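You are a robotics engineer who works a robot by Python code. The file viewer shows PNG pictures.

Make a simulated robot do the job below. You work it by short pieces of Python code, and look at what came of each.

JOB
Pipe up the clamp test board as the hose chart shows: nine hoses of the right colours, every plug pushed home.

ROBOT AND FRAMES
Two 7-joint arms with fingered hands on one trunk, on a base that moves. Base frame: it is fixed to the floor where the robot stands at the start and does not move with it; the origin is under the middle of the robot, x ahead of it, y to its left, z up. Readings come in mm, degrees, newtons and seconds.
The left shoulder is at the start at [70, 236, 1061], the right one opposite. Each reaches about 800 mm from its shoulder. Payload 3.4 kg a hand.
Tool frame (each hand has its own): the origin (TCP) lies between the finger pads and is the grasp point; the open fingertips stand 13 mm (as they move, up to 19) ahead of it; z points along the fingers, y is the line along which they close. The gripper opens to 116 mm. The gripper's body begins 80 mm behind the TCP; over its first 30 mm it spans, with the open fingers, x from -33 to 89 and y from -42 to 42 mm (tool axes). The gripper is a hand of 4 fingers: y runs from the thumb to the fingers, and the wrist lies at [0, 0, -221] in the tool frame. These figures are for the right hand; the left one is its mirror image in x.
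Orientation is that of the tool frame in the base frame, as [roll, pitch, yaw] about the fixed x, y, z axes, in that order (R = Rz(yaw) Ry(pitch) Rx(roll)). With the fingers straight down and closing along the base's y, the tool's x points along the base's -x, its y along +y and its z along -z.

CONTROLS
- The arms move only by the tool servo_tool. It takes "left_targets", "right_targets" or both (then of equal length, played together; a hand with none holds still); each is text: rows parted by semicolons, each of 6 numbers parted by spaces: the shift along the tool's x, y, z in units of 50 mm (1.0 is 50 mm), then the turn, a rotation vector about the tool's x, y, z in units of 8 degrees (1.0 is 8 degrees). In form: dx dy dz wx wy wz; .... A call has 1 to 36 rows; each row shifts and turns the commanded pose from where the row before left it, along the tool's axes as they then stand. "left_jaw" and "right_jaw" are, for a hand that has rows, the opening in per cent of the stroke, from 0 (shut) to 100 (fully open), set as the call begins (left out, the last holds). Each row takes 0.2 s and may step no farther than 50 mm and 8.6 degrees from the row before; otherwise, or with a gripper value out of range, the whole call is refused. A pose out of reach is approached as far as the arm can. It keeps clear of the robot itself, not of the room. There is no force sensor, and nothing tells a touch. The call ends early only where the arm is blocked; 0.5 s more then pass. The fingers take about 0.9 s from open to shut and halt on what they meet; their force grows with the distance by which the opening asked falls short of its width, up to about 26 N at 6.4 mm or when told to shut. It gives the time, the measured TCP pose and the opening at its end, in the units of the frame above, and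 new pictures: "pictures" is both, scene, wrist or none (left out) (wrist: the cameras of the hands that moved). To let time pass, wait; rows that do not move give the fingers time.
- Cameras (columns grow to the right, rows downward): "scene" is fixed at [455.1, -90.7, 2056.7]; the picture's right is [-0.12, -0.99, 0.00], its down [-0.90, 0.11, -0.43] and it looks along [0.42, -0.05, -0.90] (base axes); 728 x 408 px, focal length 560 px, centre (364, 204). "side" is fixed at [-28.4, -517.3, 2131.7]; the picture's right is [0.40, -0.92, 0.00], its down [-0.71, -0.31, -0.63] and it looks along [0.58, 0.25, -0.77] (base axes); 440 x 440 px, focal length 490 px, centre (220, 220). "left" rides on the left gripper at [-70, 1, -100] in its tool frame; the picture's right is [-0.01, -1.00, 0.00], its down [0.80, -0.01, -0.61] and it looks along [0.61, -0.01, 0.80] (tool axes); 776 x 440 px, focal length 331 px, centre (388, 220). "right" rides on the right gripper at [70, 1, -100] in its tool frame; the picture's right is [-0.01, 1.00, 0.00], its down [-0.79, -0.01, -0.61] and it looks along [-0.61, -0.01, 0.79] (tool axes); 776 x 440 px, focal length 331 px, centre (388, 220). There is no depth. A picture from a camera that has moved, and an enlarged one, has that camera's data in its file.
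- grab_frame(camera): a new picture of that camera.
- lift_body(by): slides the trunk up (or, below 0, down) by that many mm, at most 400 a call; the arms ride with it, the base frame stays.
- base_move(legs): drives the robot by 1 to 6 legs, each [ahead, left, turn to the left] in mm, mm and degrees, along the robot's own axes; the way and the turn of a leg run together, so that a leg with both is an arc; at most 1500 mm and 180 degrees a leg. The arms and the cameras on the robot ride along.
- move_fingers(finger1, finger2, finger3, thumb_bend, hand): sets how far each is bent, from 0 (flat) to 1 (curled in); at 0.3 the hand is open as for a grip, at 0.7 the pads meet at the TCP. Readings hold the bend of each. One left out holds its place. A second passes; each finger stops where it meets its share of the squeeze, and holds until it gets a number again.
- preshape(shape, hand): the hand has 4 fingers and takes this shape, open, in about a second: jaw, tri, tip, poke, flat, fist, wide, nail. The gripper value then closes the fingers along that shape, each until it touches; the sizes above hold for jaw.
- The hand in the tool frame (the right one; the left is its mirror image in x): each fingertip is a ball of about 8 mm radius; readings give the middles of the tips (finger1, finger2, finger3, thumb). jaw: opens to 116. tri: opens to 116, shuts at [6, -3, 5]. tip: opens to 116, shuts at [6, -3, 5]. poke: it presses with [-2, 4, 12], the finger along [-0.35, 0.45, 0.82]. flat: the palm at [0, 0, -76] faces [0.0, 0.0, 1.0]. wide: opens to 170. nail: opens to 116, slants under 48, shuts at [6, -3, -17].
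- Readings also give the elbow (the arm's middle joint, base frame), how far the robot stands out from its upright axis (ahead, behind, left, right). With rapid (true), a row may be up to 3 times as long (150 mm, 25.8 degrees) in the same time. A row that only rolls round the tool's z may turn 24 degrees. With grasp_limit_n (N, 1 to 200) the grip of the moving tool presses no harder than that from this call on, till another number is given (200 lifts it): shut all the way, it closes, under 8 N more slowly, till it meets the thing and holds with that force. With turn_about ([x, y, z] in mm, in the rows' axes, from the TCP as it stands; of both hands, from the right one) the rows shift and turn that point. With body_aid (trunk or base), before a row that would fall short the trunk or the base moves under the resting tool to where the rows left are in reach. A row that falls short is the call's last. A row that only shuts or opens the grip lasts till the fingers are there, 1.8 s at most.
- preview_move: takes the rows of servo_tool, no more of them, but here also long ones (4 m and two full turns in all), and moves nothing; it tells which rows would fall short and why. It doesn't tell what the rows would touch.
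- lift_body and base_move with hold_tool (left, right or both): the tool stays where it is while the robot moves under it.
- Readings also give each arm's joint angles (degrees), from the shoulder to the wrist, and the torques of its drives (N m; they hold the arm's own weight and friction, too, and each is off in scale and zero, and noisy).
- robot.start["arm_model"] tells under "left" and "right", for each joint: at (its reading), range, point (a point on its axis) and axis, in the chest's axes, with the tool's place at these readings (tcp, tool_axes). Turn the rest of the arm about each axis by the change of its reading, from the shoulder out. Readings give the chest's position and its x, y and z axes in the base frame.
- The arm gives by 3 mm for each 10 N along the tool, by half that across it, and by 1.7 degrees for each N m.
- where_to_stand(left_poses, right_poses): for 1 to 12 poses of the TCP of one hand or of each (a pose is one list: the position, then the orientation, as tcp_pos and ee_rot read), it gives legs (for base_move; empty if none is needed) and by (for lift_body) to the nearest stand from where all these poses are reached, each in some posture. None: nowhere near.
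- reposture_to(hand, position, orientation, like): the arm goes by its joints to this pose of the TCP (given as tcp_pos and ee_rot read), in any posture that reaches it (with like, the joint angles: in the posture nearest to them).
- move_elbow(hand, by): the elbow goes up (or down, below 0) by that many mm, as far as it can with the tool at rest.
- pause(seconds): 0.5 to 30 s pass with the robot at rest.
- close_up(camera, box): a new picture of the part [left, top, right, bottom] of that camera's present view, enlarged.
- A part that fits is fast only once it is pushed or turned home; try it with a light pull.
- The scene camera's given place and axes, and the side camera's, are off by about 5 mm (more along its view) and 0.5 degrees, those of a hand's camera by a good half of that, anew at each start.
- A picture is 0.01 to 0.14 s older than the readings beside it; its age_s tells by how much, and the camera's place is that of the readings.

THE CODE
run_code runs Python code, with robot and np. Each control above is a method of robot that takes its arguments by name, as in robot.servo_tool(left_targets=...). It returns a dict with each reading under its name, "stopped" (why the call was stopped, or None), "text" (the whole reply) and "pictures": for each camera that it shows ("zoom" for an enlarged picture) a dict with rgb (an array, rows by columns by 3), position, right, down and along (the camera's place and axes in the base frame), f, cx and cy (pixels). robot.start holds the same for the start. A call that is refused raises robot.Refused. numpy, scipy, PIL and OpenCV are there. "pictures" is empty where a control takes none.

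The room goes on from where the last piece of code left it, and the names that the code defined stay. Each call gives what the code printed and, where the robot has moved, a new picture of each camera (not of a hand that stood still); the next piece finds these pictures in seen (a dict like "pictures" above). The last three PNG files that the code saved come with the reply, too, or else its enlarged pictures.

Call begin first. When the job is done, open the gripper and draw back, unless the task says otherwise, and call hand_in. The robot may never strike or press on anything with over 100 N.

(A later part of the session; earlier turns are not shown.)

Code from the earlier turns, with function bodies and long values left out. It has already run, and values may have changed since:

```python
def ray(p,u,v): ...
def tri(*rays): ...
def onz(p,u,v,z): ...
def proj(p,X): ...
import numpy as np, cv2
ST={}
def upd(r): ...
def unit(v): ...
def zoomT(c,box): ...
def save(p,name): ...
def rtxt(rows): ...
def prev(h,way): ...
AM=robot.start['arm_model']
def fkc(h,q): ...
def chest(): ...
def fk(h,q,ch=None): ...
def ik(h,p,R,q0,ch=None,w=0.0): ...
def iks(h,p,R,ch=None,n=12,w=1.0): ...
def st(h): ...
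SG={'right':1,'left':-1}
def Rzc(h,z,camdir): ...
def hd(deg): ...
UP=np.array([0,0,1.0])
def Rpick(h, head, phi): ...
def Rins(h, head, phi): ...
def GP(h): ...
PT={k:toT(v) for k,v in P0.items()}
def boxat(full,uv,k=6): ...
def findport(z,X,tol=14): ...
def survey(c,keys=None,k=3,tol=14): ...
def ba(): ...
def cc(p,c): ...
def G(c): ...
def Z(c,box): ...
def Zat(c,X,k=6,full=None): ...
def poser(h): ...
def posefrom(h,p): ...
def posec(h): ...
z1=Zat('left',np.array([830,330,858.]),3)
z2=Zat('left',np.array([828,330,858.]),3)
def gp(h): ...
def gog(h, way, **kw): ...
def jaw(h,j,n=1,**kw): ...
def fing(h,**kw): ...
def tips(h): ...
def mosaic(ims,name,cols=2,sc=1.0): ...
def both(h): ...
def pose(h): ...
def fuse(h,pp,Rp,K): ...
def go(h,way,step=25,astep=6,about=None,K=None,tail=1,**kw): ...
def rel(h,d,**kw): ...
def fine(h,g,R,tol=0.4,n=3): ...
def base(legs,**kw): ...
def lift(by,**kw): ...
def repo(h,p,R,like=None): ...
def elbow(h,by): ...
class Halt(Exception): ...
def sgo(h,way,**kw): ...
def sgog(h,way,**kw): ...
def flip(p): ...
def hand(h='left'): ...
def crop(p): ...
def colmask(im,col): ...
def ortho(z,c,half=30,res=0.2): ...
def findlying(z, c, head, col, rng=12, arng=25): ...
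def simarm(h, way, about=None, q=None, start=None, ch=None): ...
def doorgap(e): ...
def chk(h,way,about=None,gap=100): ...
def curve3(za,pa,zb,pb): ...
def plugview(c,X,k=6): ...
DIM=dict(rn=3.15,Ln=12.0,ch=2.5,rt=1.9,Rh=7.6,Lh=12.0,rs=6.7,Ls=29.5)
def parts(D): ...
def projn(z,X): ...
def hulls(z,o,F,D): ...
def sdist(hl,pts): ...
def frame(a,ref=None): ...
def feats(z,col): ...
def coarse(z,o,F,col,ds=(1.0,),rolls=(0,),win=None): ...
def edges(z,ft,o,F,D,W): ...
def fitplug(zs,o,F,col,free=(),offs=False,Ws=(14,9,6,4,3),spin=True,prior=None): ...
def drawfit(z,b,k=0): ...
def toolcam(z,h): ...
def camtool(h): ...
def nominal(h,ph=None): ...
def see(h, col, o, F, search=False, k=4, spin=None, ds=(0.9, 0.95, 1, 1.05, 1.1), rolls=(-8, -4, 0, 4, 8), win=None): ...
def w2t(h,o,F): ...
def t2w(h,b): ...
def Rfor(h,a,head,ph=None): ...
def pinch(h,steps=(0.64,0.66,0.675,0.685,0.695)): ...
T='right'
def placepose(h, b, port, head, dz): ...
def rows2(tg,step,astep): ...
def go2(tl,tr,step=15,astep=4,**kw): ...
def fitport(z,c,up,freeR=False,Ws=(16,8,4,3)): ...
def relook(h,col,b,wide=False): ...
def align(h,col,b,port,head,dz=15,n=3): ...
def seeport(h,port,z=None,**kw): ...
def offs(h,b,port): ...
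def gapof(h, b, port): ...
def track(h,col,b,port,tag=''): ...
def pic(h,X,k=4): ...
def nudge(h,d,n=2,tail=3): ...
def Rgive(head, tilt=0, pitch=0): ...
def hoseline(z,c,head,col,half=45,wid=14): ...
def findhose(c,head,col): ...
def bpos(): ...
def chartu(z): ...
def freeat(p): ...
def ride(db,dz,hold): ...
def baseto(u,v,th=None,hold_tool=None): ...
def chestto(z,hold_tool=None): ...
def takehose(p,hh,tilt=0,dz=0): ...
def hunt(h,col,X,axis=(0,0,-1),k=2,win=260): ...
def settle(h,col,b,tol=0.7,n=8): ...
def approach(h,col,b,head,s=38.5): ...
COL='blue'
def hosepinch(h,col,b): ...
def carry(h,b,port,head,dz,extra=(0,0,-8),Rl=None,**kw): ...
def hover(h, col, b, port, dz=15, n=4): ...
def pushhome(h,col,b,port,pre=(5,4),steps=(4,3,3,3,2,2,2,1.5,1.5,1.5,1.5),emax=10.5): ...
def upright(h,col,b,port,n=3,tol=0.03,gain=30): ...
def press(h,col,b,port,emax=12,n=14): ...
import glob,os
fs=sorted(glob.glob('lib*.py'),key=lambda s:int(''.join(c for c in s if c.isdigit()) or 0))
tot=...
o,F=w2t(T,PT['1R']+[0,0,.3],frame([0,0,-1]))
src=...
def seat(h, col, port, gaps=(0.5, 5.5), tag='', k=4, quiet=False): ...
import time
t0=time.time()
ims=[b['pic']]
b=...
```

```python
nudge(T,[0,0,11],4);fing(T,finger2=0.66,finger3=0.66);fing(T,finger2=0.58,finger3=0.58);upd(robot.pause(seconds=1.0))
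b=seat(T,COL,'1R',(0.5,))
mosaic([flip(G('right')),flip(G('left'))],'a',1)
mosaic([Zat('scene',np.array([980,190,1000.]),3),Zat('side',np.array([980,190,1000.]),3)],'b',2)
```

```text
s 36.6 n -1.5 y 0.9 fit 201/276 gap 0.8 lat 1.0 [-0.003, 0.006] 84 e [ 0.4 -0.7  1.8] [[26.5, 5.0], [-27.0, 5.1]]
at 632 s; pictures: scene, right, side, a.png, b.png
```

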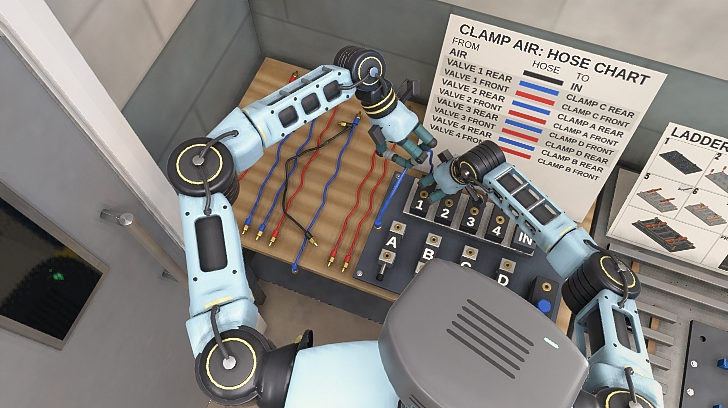

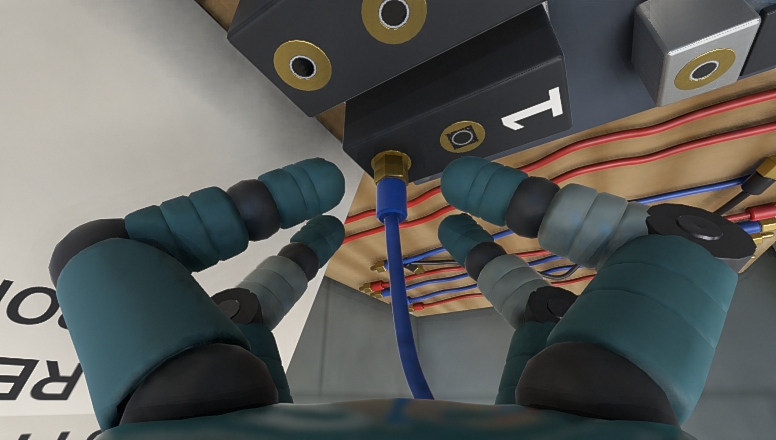

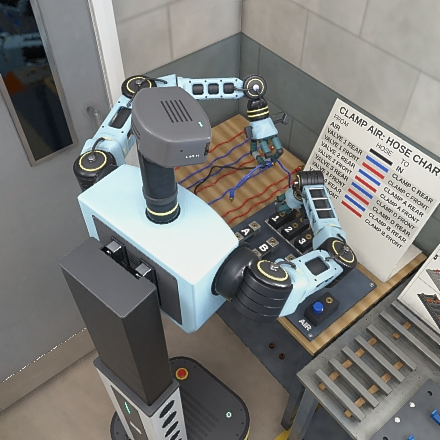

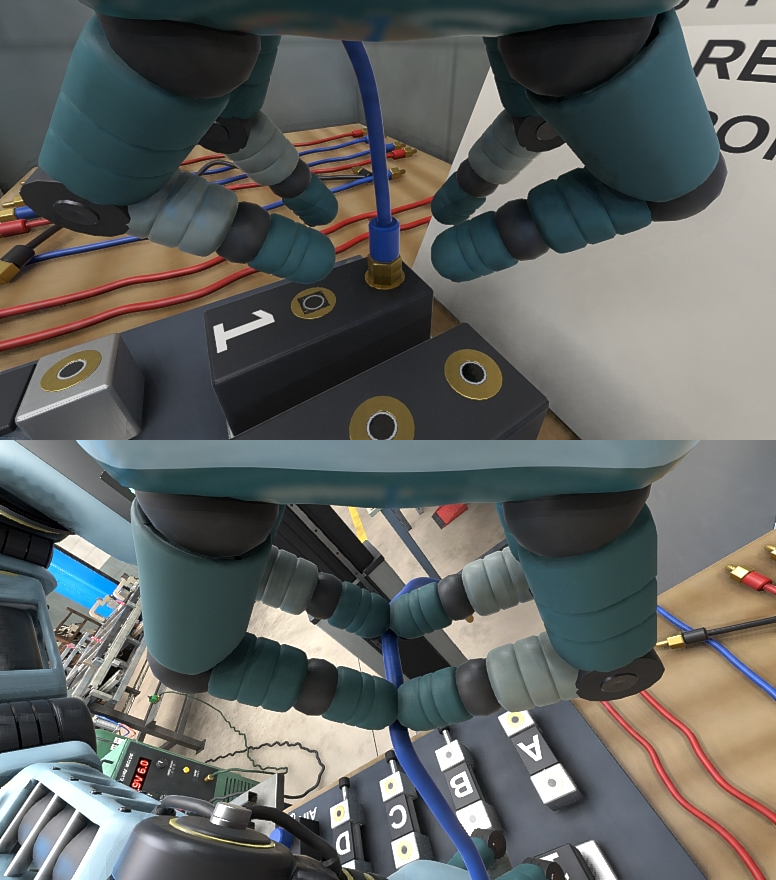

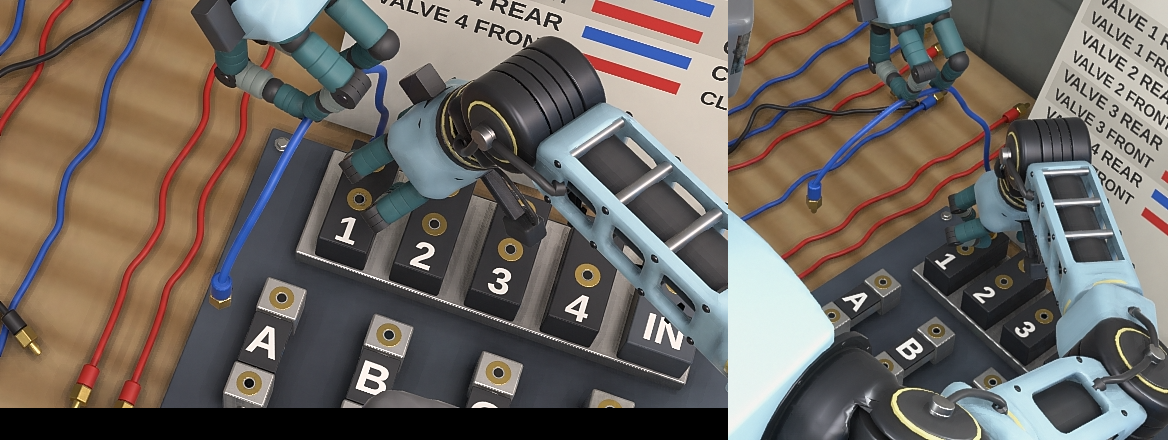

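```python
p,R=pose(T)
sgo(T,[(p-hd(60)*30+[0,0,8],R),(p-hd(60)*75+[0,0,40],R)],step=10)
print(ST['e'])
zs=Zat('scene',np.array([860,250,1080.]),4);zd=Zat('side',np.array([860,250,1080.]),3)
mosaic([zs,zd],'b',2);save(flip(G('right')),'a')
import inspect
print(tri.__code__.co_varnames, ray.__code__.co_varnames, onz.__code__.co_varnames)
```

```text
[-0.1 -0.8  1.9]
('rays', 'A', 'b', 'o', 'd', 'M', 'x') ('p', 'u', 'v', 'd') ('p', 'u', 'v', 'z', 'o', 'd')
at 635 s; pictures: scene, right, side, b.png, a.png
```

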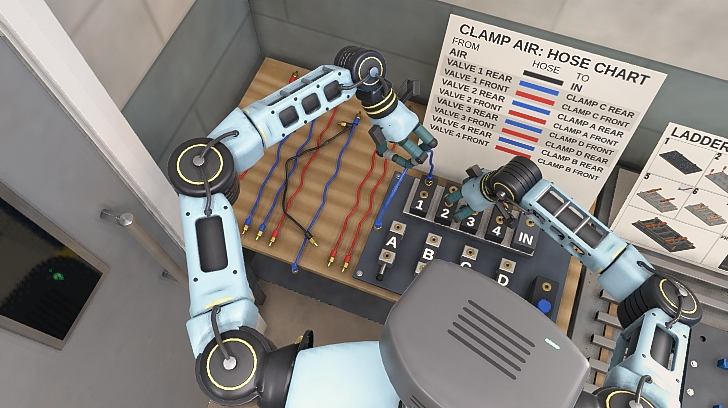

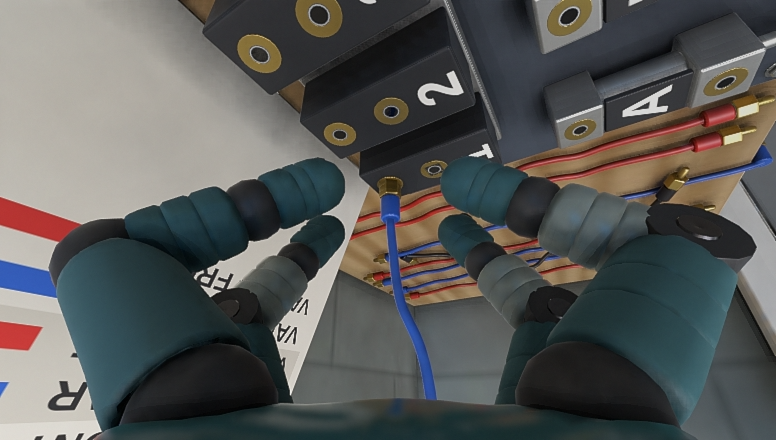

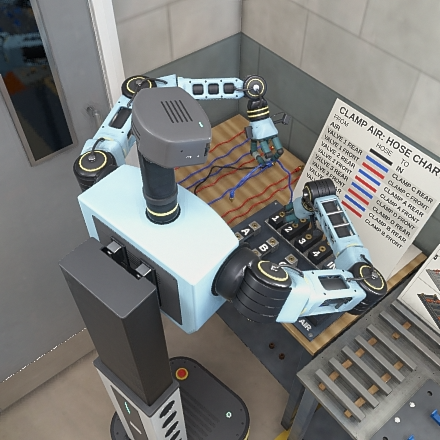

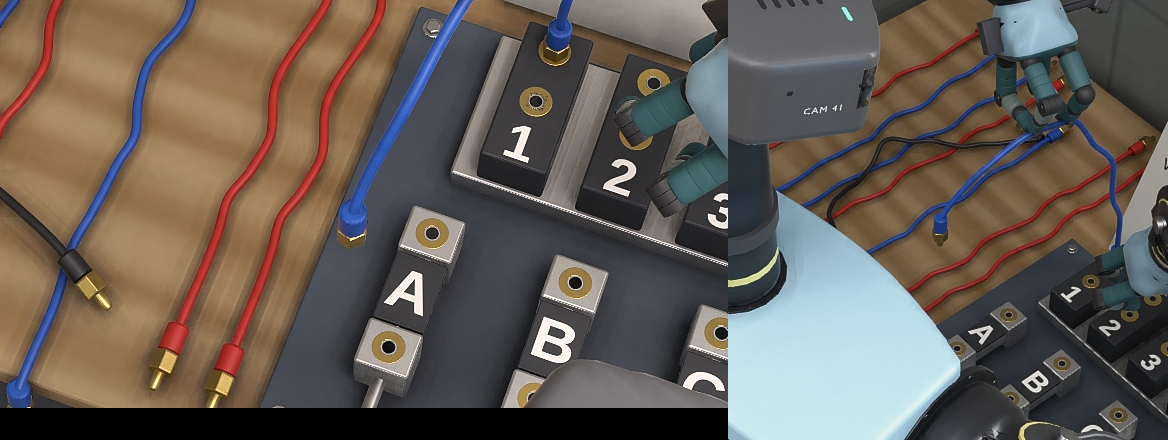

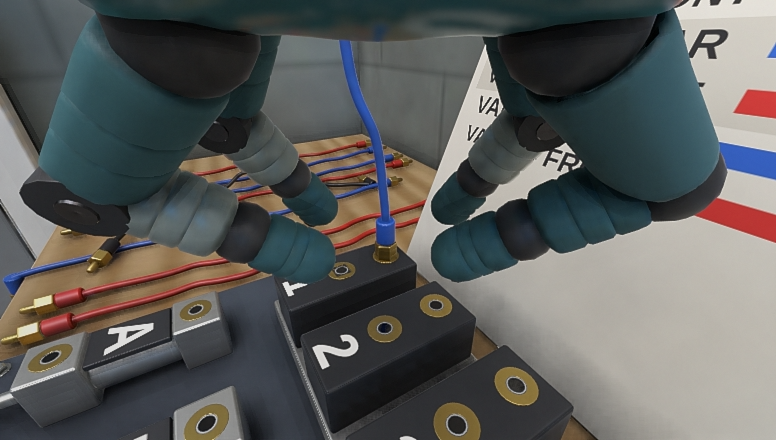

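```python
def tr2(a,b_): return tri([ray(zs,*a),ray(zd,b_[0]-728,b_[1])])
print('sleeve top',tr2((354,207),(941,214)))
print('hex',tr2((351,238),(939,235)))
print('hose mid',tr2((400,100),(975,170)))
print(np.round(pose('left')[1],2), ST['left_fingertips'])
z1=Zat('scene',tr2((351,238),(939,235))[0] if isinstance(tr2((351,238),(939,235)),tuple) else tr2((351,238),(939,235)),8)
z2=Zat('side',tr2((351,238),(939,235))[0] if isinstance(tr2((351,238),(939,235)),tuple) else tr2((351,238),(939,235)),8)
mosaic([z1,z2],'a')
```

```text
Traceback (most recent call last):
  File "code93", line 2, in <module>
    print('sleeve top',tr2((354,207),(941,214)))
                       ~~~^^^^^^^^^^^^^^^^^^^^^
  File "code93", line 1, in tr2
    def tr2(a,b_): return tri([ray(zs,*a),ray(zd,b_[0]-728,b_[1])])
                          ~~~^^^^^^^^^^^^^^^^^^^^^^^^^^^^^^^^^^^^^^
  File "code4", line 9, in tri
    M=np.eye(3)-np.outer(d,d);A+=M;b+=M@o
      ~~~~~~~~~^~~~~~~~~~~~~~
ValueError: operands could not be broadcast together with shapes (3,3) (6,6)
at 635 s; pictures: none, as the robot has not moved
```

```python
def tr2(a,b_): return tri(ray(zs,*a),ray(zd,b_[0]-728,b_[1]))
print('sleeve top',tr2((354,207),(941,214)))
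X=tr2((351,238),(939,235));print('hex',X)
print('hose mid',tr2((400,100),(975,170)))
print(np.round(pose('left')[1],2), ST['left_fingertips'])
X=X[0] if isinstance(X,tuple) else X
z1=Zat('scene',X,8);z2=Zat('side',X,8)
mosaic([z1,z2],'a')
```

```text
sleeve top (array([ 851. ,  252. , 1093.9]), [0.18053492587574518, 0.18053492587627562])
hex (array([ 847.5,  251.1, 1066.4]), [0.9832418640018014, 0.9832418640016579])
hose mid (array([ 889.1,  245.6, 1136.4]), [1.975082678052321, 1.9750826780520951])
[[-1.   0.2 -0.1]
 [ 0.3  0.8 -0.6]
 [-0.  -0.6 -0.8]] [[-19.4, 8.2, -16.5], [18.6, 6.7, -15.9], [19.1, -7.8, -16.2], [-19.0, -4.3, -16.3]]
at 635 s; pictures: a.png
```

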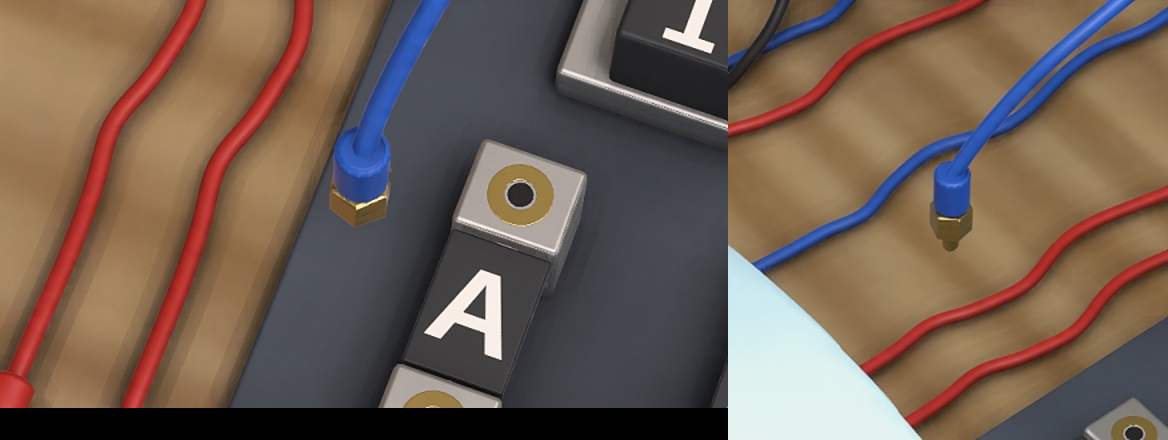

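```python
print(AM['left']['range']);print(AM['right']['range']);print(bpos(),chest()[0])
def showsim(h,way,about=None):
    s=simarm(h,way,about);q=s[-1][0];rg=np.array(AM[h]['range']);mm=min(np.minimum(x[0]-rg[:,0],rg[:,1]-x[0]).min() for x in s)
    pe=np.linalg.norm(fk(h,q)[0]-way[-1][0])
    print(h,'q',np.round(q).astype(int).tolist(),'margin %.0f'%mm,'err %.0f'%pe,'elb',s[-1][1][3].round(),'wr',s[-1][1][5].round(),'|',prev(h,way).split('\n')[0][:110])
for hh in (30,45):
    R=Rins('right',hh,24);g=PT['CR']+[0,0,22]
    showsim('right',[(g-R@GP('right'),R)])
    for pi in (20,30):
        Rl=Rgive(hh,35,pi);showsim('left',[(PT['CR']+hd(hh)*86+[0,0,140],Rl)])
```

```text
[[-66.0, 170.0], [-23.0, 147.0], [-147.0, 147.0], [2.0, 144.0], [-164.0, 164.0], [-115.0, 115.0], [-172.0, 172.0]]
[[-66.0, 170.0], [-23.0, 147.0], [-147.0, 147.0], [2.0, 144.0], [-164.0, 164.0], [-115.0, 115.0], [-172.0, 172.0]]
[467.5  67.7  10.3] [ 471.9   71.  1331. ]
right q [39, 42, -75, 112, -150, 69, 142] margin 14 err 0 elb [ 752. -283. 1163.] wr [ 839.    5. 1116.] | every row is in reach
left q [97, 14, -120, 95, -128, 37, 44] margin 25 err 0 elb [ 756.  405. 1350.] wr [ 883.  168. 1205.] | every row is in reach
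left q [91, 13, -116, 98, -144, 52, 53] margin 20 err 0 elb [ 758.  399. 1324.] wr [ 857.  143. 1192.] | every row is in reach
right q [41, 46, -75, 111, -142, 61, 123] margin 22 err 0 elb [ 752. -298. 1176.] wr [ 856.  -17. 1116.] | every row is in reach
left q [96, 14, -118, 100, -135, 52, 62] margin 26 err 0 elb [ 757.  404. 1344.] wr [ 856.  152. 1205.] | every row is in reach
left q [92, 9, -117, 99, -143, 65, 67] margin 21 err 0 elb [ 763.  383. 1327.] wr [ 838.  120. 1192.] | every row is in reach
at 635 s; pictures: scene, side
```

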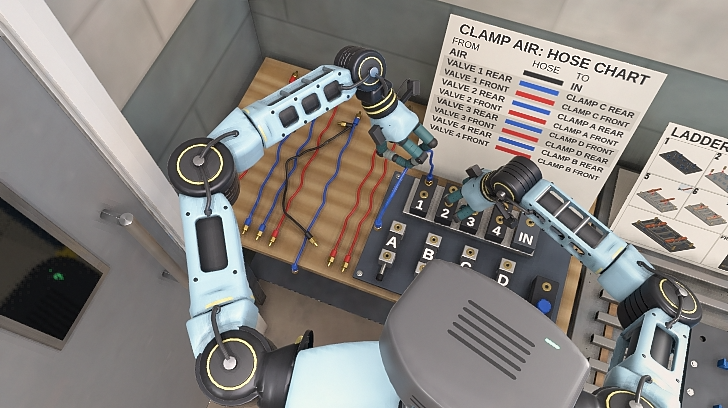

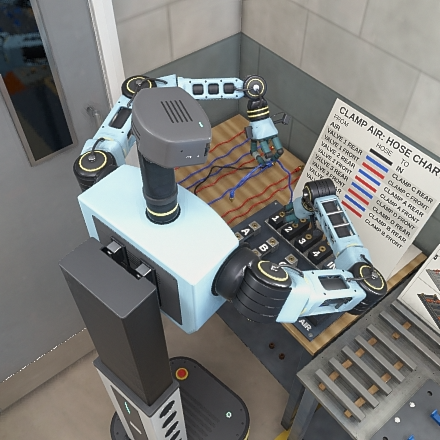

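```python
PORT='CR';HEAD=45
R=Rins('right',HEAD,24)
sgog('right',[(PT['CR']-hd(45)*75+[0,0,95],R)],step=15)
Rl=Rgive(45,35,25)
sgo('left',[(np.array([985,190,1140.]),Rgive(15,35,15)),(PT['CR']+hd(45)*95+[0,0,195],Rl)],step=7,astep=2.5)
upd(robot.pause(seconds=3))
zs=Zat('scene',np.array([970,110,1030.]),3);zd=Zat('side',np.array([970,110,1030.]),3)
mosaic([zs,zd],'b',2);mosaic([flip(G('right')),flip(G('left'))],'a',1)
```

```text
at 650 s; pictures: scene, right, left, side, b.png, a.png
```

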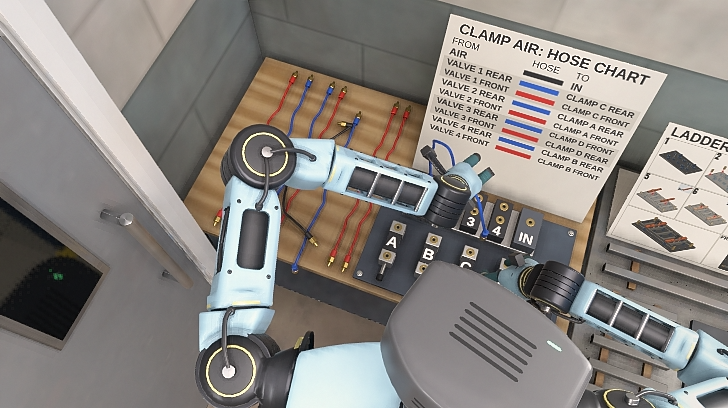

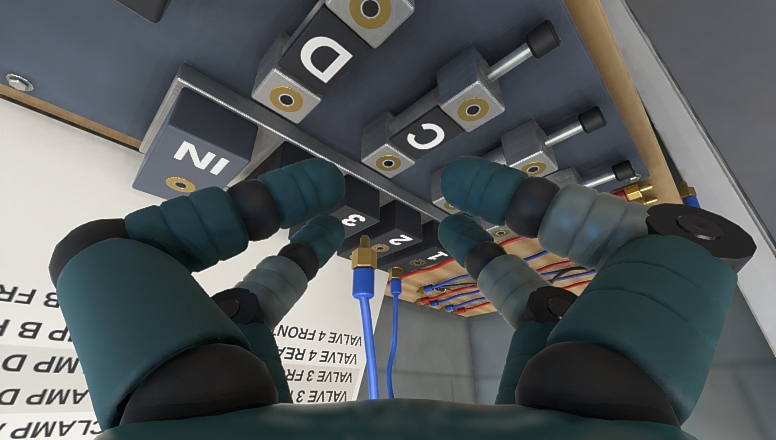

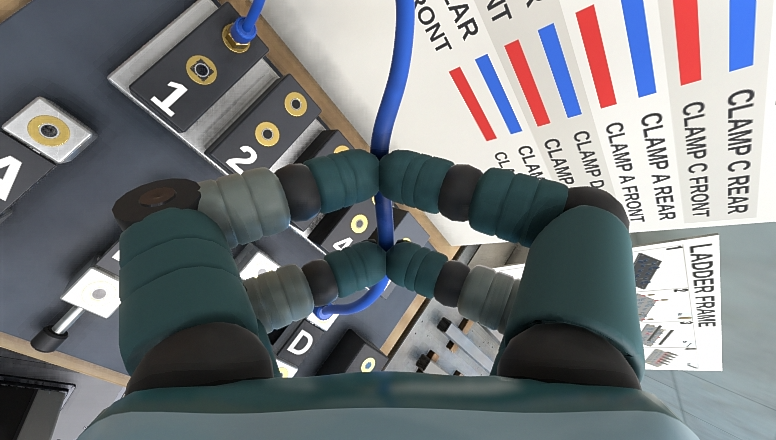

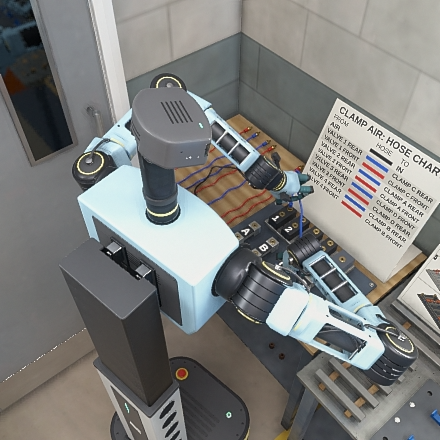

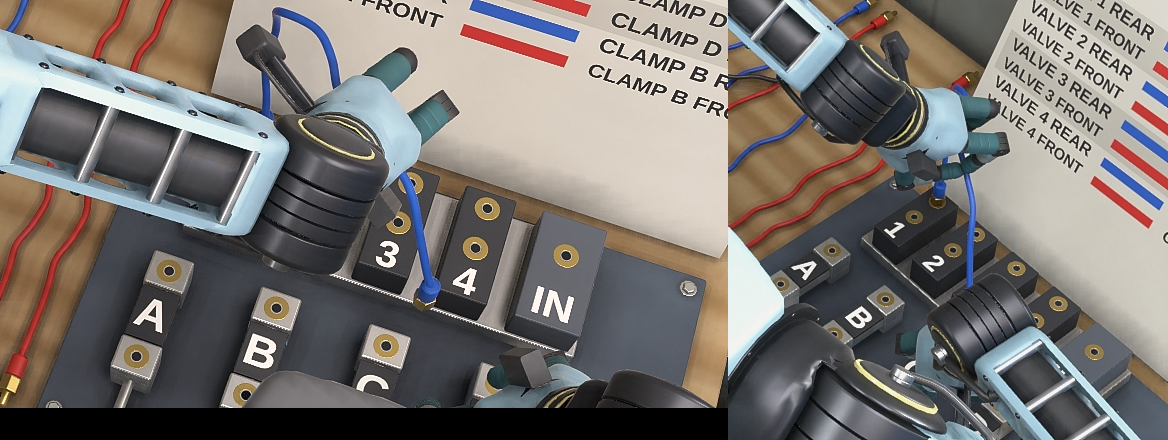

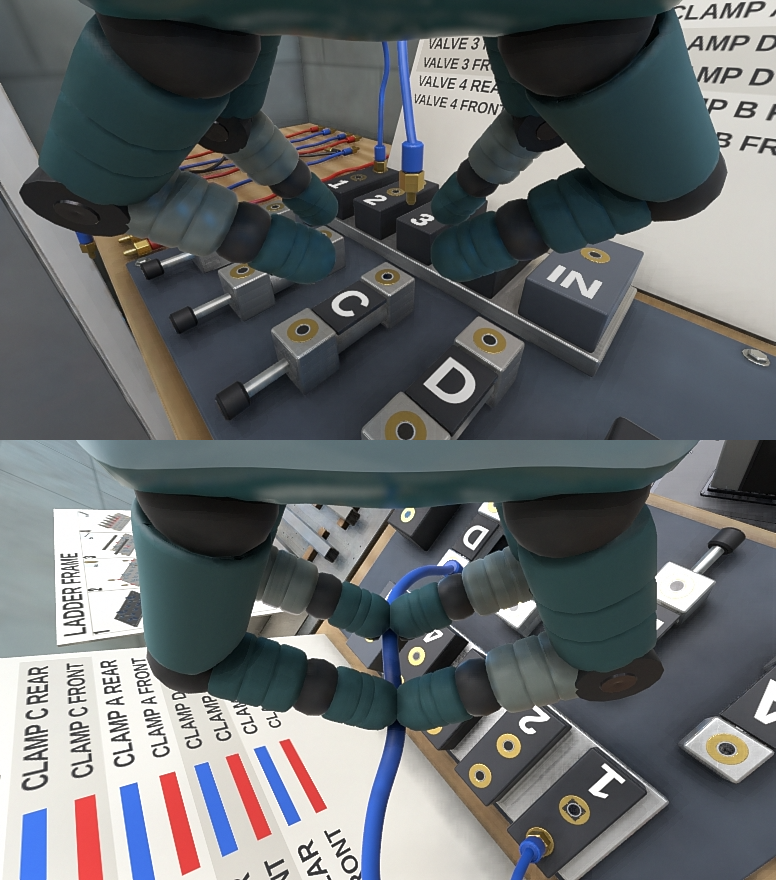

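```python
gr=G('right')
X=tri(ray(zs,424,302),ray(gr,363,257));print(X)
b=hunt(T,COL,X[0]+[0,0,-6],win=150);print(b['txt']);b=settle(T,COL,b)
o,F=t2w(T,b);print(o,F[:,2].round(3),o-PT['CR'], pose('left')[0]-o)
save(b['pic'],'a')
```

```text
(array([943.9,  47.7, 971.1]), [1.5121200463541398, 1.512120046354118])
s 18.8 n -73.9 y -16.0 phi 26.5 yaw 0.2 fit 192/234 sc 0.81
  settled amp 0.3 after 0 s 18.8 n -74.0 y -15.9 phi 26.6 yaw 0.2 fit 193/235 sc 0.81
[943.4  48.3 968.1] [-0. -0. -1.] [  9.9 -11.6  73.2] [ 57.8  78.  123.6]
at 652 s; pictures: scene, side, a.png
```

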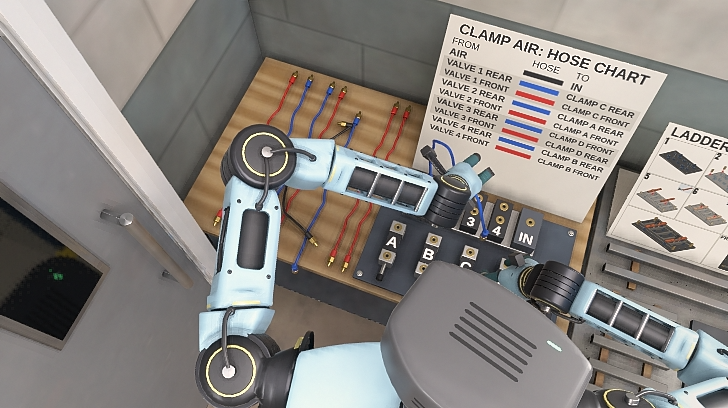

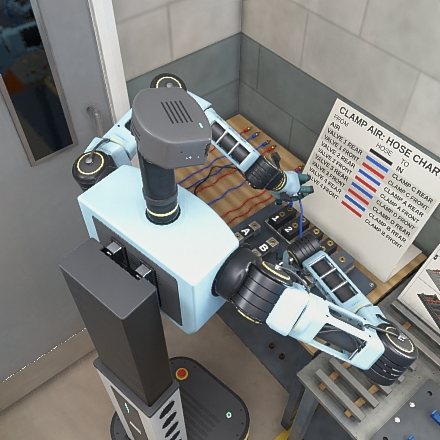

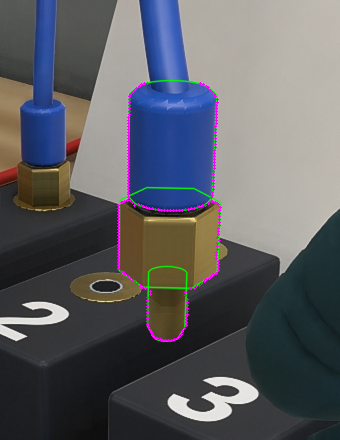

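```python
src='''
def follow(h,col,X,axis=(0,0,-1),wide=False):
    ST['nonip']=False;o,F=w2t(h,np.array(X,float),frame(axis))
    return see(h,col,o,F,search=True,ds=(0.94,0.97,1,1.03,1.06) if wide else (0.98,1,1.02),rolls=(-4,0,4) if wide else (0,),spin=True,win=110 if wide else 60)
def steer(h,col,b,port,dz=14.5,n=5,tol=0.4):
    # the left hand slides the hanging plug over the port; h only watches
    for i in range(n):
        sh,tp,a,q,c=offs(h,b,port);print('  ',b['txt'],'| tip',tp,'axis',np.round(a[:2],3).tolist(),q)
        if np.hypot(*tp[:2])<tol and abs(tp[2]-dz+DIM['Ln'])<1.2: return b,True
        d=np.array([-tp[0],-tp[1],dz-DIM['Ln']-tp[2]]);nudge('left',d,max(2,int(np.linalg.norm(d)/2.5)),4)
        R=pose(h)[1];b=see(h,col,b['o']+R.T@d,b['F'],search=True,ds=(1,),rolls=(0,),spin=False,win=50)
        if b['n']<120: b=relook(h,col,b,True)
    sh,tp,a,q,c=offs(h,b,port);print('  ',b['txt'],'| tip',tp,'axis',np.round(a[:2],3).tolist(),q)
    return b,np.hypot(*tp[:2])<0.6
'''
open('lib26.py','w').write(src);exec(src)
d=PT['CR']+[0,0,24]-o
rel('left',d,step=4,tail=3)
R=Rins('right',HEAD,24)
sgog('right',[(PT['CR']-hd(45)*40+[0,0,50],R)],step=12)
b=follow(T,COL,PT['CR']+[0,0,24],wide=True);print(b['txt']);b=settle(T,COL,b);o,F=t2w(T,b);print(o-PT['CR'],F[:,2].round(3))
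mosaic([flip(G('right')),b['pic']],'a')
```

```text
s 27.6 n -42.5 y -6.1 phi 22.8 yaw -0.3 fit 213/257 sc 0.80
  settled amp 0.3 after 0 s 27.4 n -42.4 y -5.5 phi 22.8 yaw -0.2 fit 220/257 sc 0.81
[ 5.4 -1.6 23.4] [ 0.  0. -1.]
at 658 s; pictures: scene, right, left, side, a.png
```

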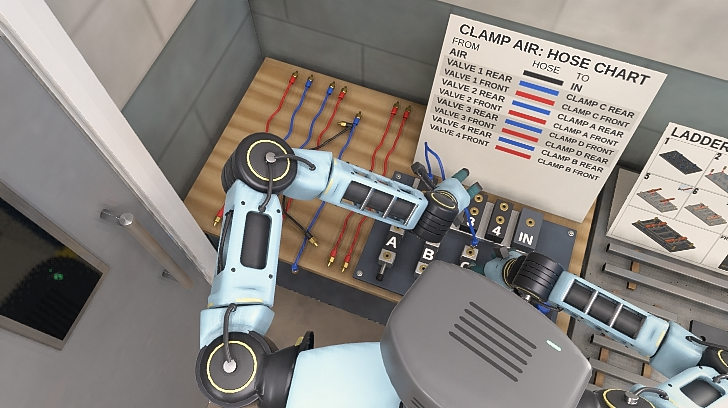

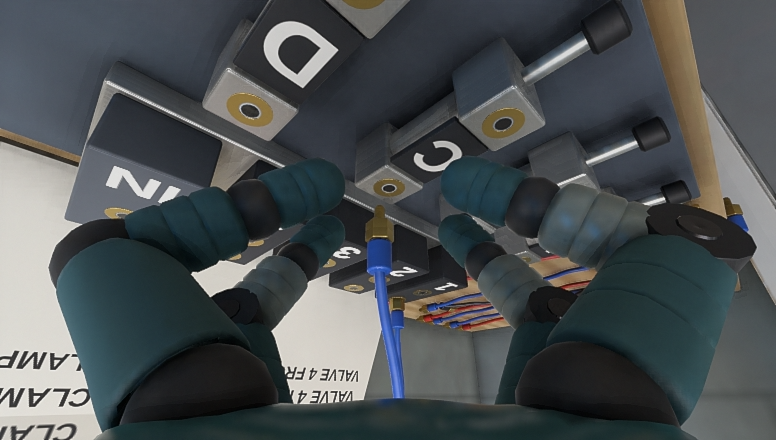

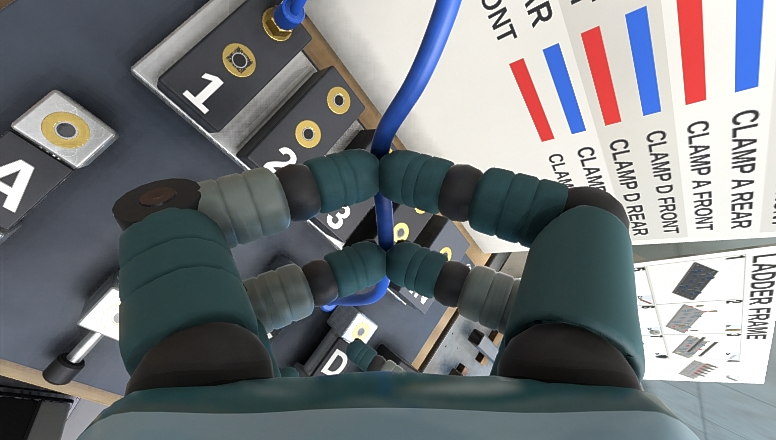

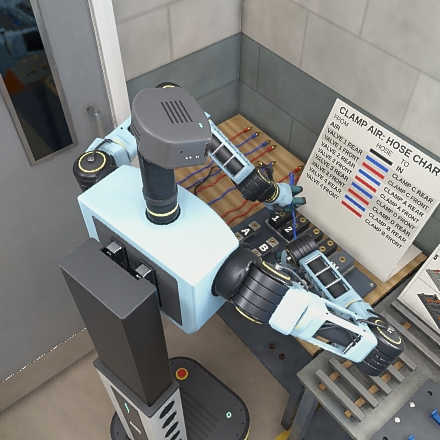

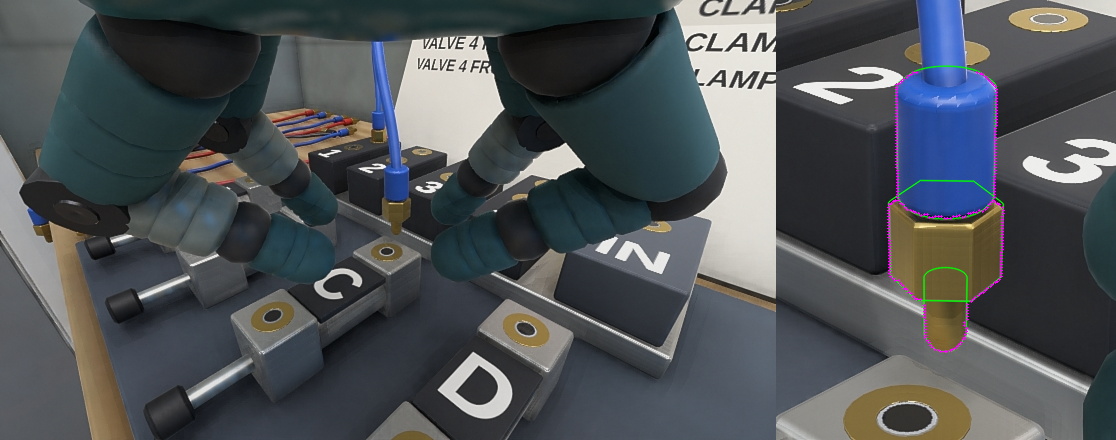

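```python
nudge('left',[-5.4,1.6,-4],3)
sgog('right',[(PT['CR']+[0,0,46],R)],step=8,tail=2)
b=follow(T,COL,PT['CR']+[0,0,19.5]);b=settle(T,COL,b)
b,ok=steer(T,COL,b,PORT);print(ok)
mosaic([flip(G('right')),b['pic']],'a')
```

```text
settled amp 0.2 after 0 s 27.6 n -0.5 y 0.9 phi 22.1 yaw 0.1 fit 243/310 sc 0.77
   s 27.6 n -0.5 y 0.9 phi 22.1 yaw 0.1 fit 243/310 sc 0.77 | tip [1.4 0.6 7.3] axis [0.021, 0.02] 110
   s 31.2 n -0.5 y 1.3 phi 23.8 yaw 0.3 fit 205/302 sc 0.74 | tip [0.2 0.3 3.7] axis [-0.003, 0.002] 106
True
at 665 s; pictures: scene, right, left, side, a.png
```

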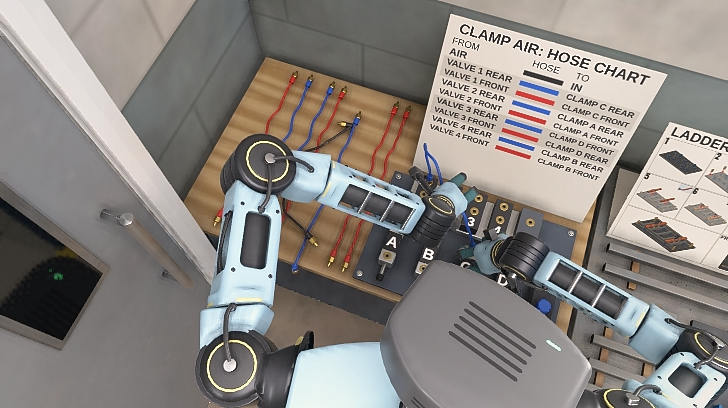

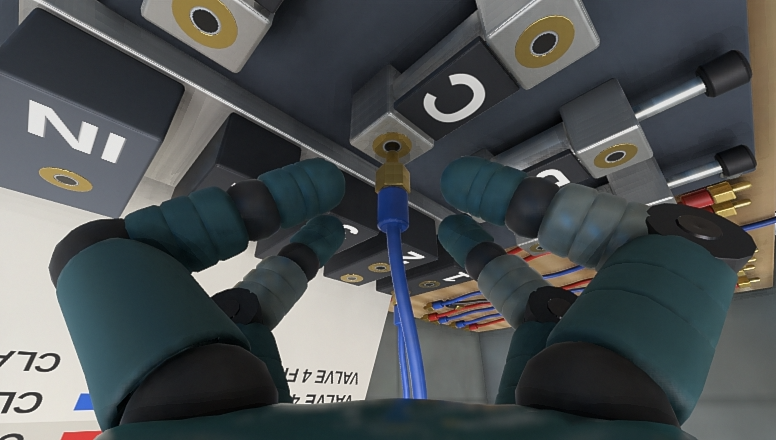

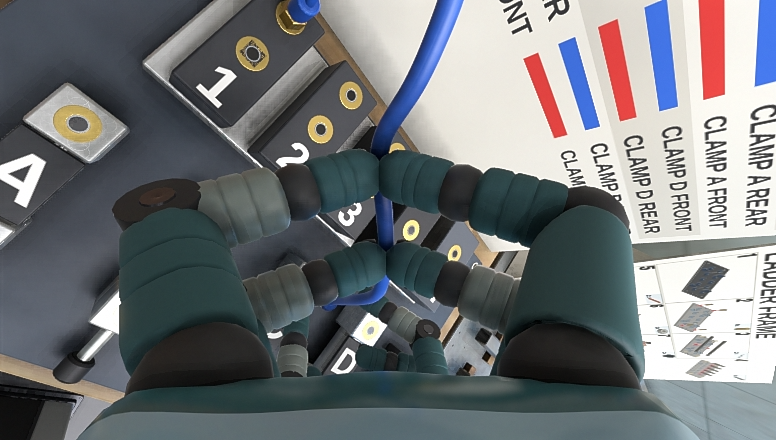

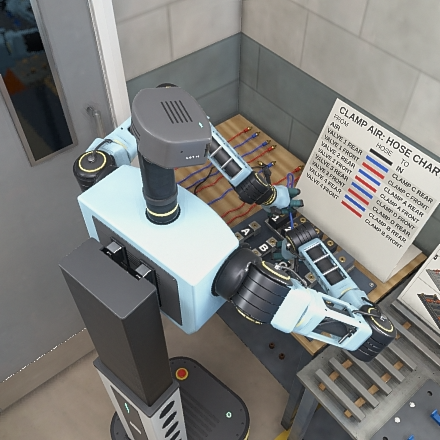

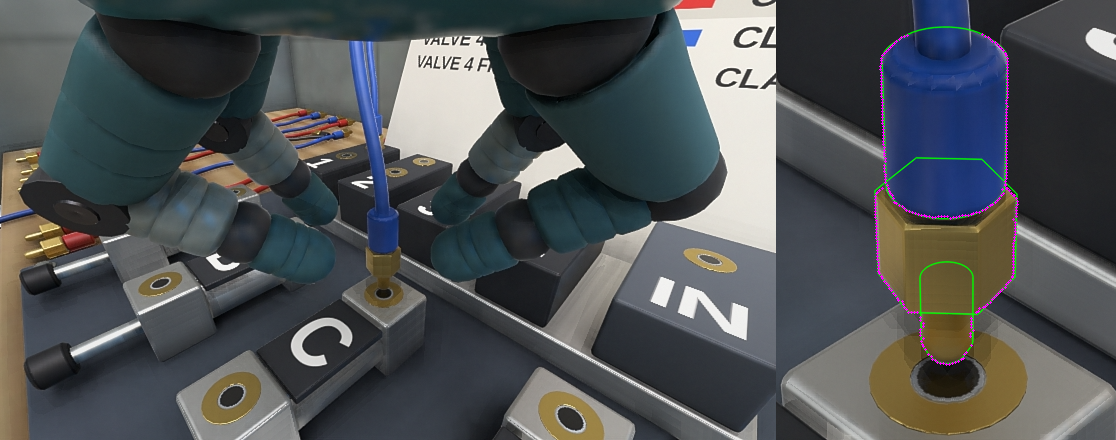

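```python
ims=[]
for d in (5,4,3):
    nudge('left',[0,0,-d],3,4);ST['nonip']=True
    b=track(T,COL,b,PORT,'%d'%d);ims.append(b['pic'])
b=seat(T,COL,PORT,(5.5,));ims.append(b['pic'])
mosaic(ims,'a',4)
```

```text
5 s 33.1 n 3.9 y -0.2 phi 25.5 yaw -0.6 fit 176/267 sc 0.71 gap 8.8 lat 2.0 [-0.012, -0.03] 89 e [ 0.9  1.2 -0.8] [[26.5, 5.0], [-27.0, 5.1]] [3.38, -0.24, -0.3]
4 s 32.0 n 10.1 y -2.7 phi 17.5 yaw 3.0 fit 200/266 sc 0.66 gap 7.4 lat 2.5 [0.042, 0.113] 84 e [-0.4  0.5 -1.3] [[26.5, 5.0], [-27.0, 5.1]] [3.37, -0.26, -0.28]
3 s 31.2 n 13.4 y -3.7 phi 12.7 yaw 4.0 fit 197/255 sc 0.68 gap 6.4 lat 3.0 [0.088, 0.184] 80 e [-1.5  2.1  0.6] [[26.5, 5.0], [-27.0, 5.1]] [3.42, -0.25, -0.28]
 s 40.1 n 1.5 y 0.2 fit 68/109 gap 5.8 lat 1.8 [0.037, 0.016] 80 e [-1.5  2.1  0.6] [[26.5, 5.0], [-27.0, 5.1]]
at 669 s; pictures: scene, left, side, a.png
```

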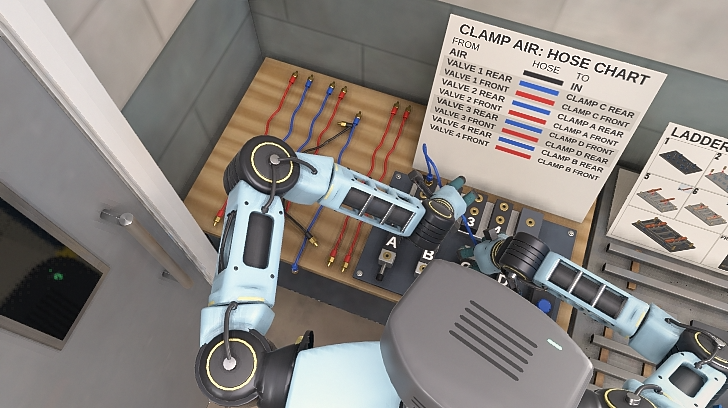

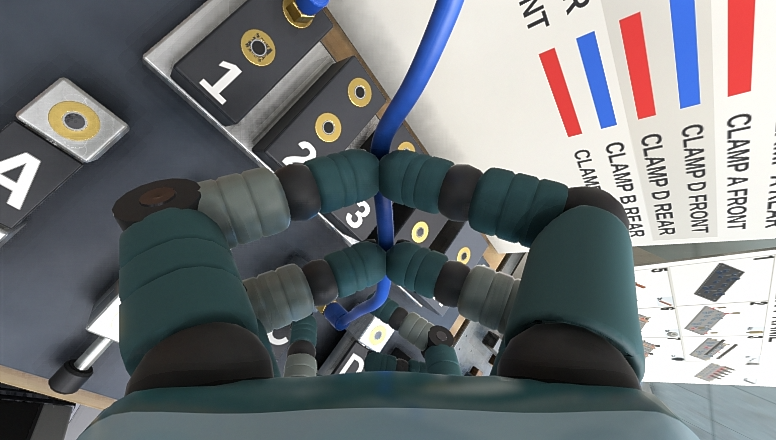

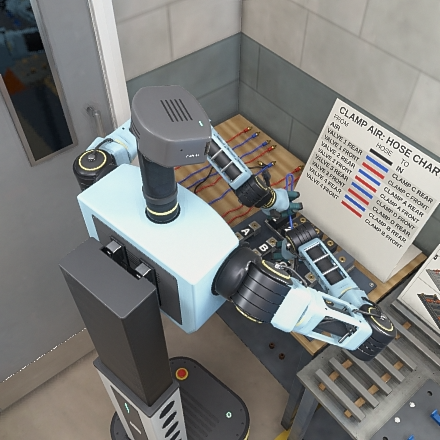

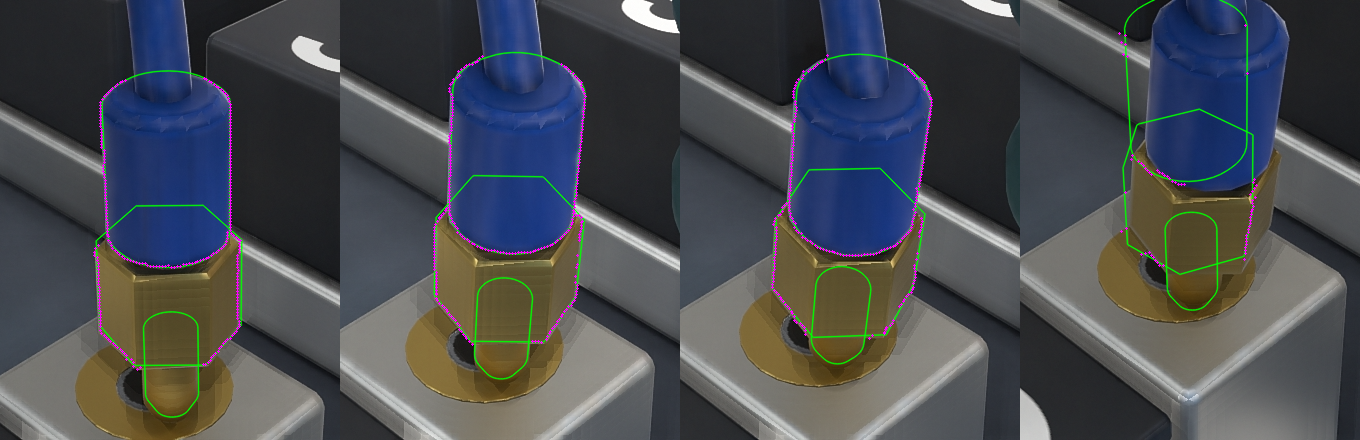

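```python
nudge('left',[0,0,13],8,4)
b=follow(T,COL,PT['CR']+[0,0,15.5]);b=settle(T,COL,b)
b,ok=steer(T,COL,b,PORT,dz=14);print(ok)
ims=[b['pic']]
for i in range(3):
    nudge('left',[0,0,-0.8],3,3);e=ST['e']
    b=see(T,COL,b['o'],b['F'],search=True,ds=(1,),rolls=(0,),spin=False,win=50);sh,tp,a,q,c=offs(T,b,PORT);print(b['txt'],'| tip',tp,'axis',np.round(a[:2],3).tolist(),q,e);ims.append(b['pic'])
mosaic(ims,'a',4)
```

```text
settled amp 0.2 after 0 s 30.4 n -0.4 y 1.5 phi 24.0 yaw 0.4 fit 242/309 sc 0.81
   s 30.4 n -0.4 y 1.5 phi 24.0 yaw 0.4 fit 242/309 sc 0.81 | tip [-0.2  0.3  4.4] axis [-0.006, 0.001] 104
   s 31.5 n -0.4 y 1.6 phi 24.1 yaw 0.4 fit 228/306 sc 0.78 | tip [-0.3  0.3  3.4] axis [-0.007, -0.0] 106
   s 31.7 n -0.9 y 0.1 phi 23.6 yaw 0.2 fit 246/303 sc 0.77 | tip [ 1.4 -0.2  3.1] axis [0.0, 0.004] 106
   s 31.9 n 0.6 y 2.0 phi 24.0 yaw 0.3 fit 231/305 sc 0.78 | tip [-1.2 -0.1  3. ] axis [-0.005, 0.0] 106
   s 31.6 n 0.0 y 1.0 phi 24.0 yaw 0.4 fit 241/304 sc 0.79 | tip [-0.2 -0.4  3.3] axis [-0.006, 0.002] 105
True
s 32.6 n 0.1 y 1.0 phi 24.0 yaw 0.4 fit 237/303 sc 0.76 | tip [-0.1 -0.4  2.2] axis [-0.005, 0.001] 105 [-0.2  1.1 -0.9]
s 33.6 n 0.5 y 1.0 phi 22.8 yaw 0.6 fit 230/299 sc 0.76 | tip [-0.   0.   1.2] axis [0.006, 0.017] 102 [-0.5  2.1 -0.7]
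s 32.9 n 1.6 y 2.7 phi 27.0 yaw -12.1 fit 224/291 sc 0.52 | tip [ 2.5 -8.6  2.6] axis [0.109, -0.189] 98 [-0.4  1.3 -0. ]
at 685 s; pictures: scene, left, side, a.png
```

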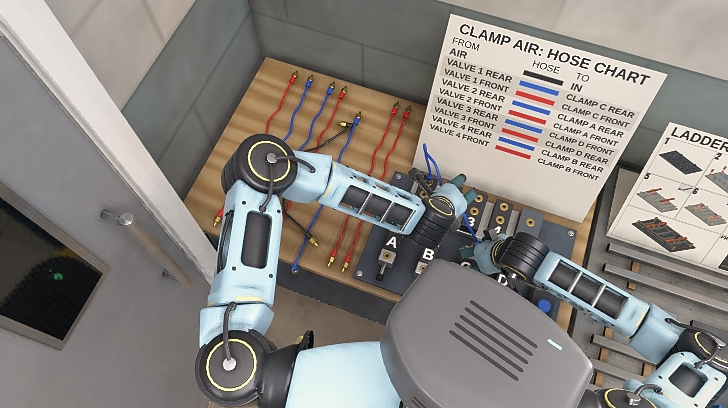

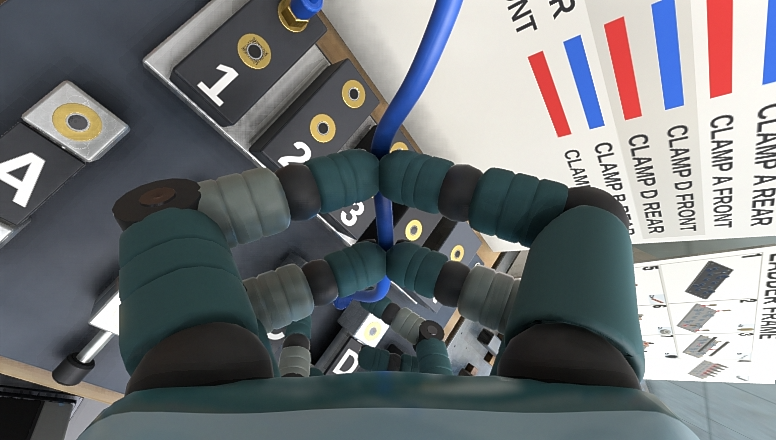

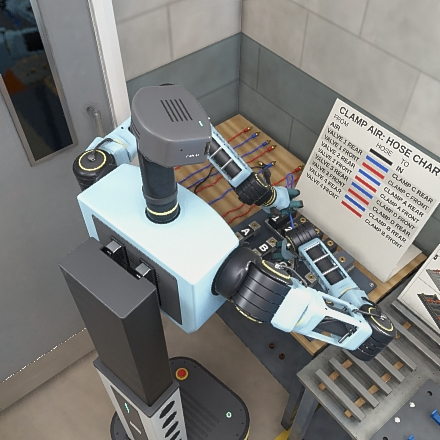

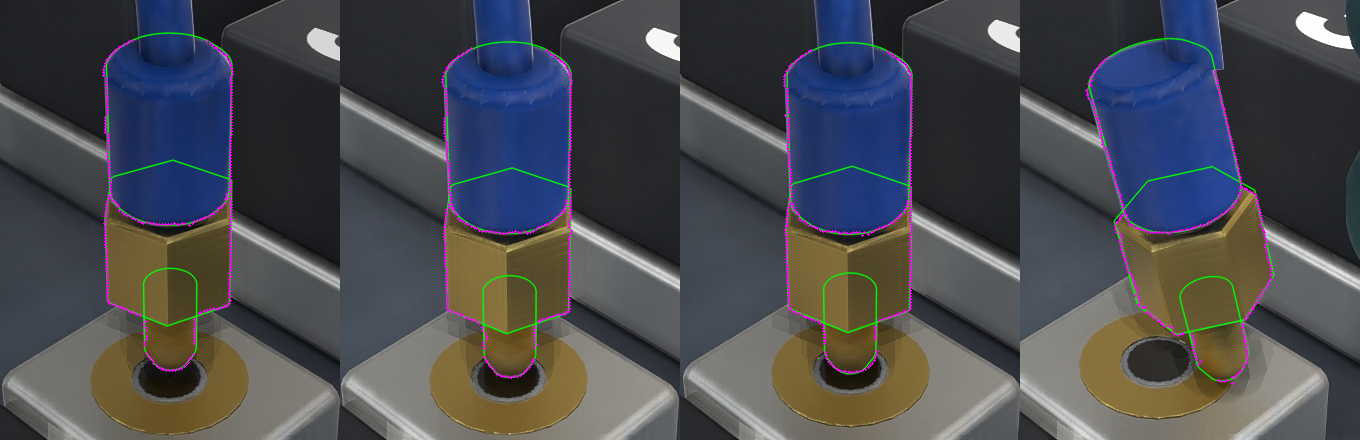

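```python
ims=[pic(T,PT[PORT]+[0,0,22],3)]
upd(robot.pause(seconds=1));ims.append(pic(T,PT[PORT]+[0,0,22],3))
nudge('left',[0,0,8],5,4);ims.append(pic(T,PT[PORT]+[0,0,22],3))
b=follow(T,COL,PT['CR']+[0,0,19.5]);b=settle(T,COL,b);ims.append(b['pic'])
print(offs(T,b,PORT)[:4])
mosaic(ims,'a',4)
```

```text
settled amp 0.2 after 0 s 26.6 n 0.8 y 1.9 phi 22.5 yaw 0.2 fit 231/312 sc 0.79
(array([-0.7,  0.1, 19.2]), array([-0.6,  0.3,  8.2]), array([ 0.,  0., -1.]), 110)
at 696 s; pictures: scene, left, side, a.png
```

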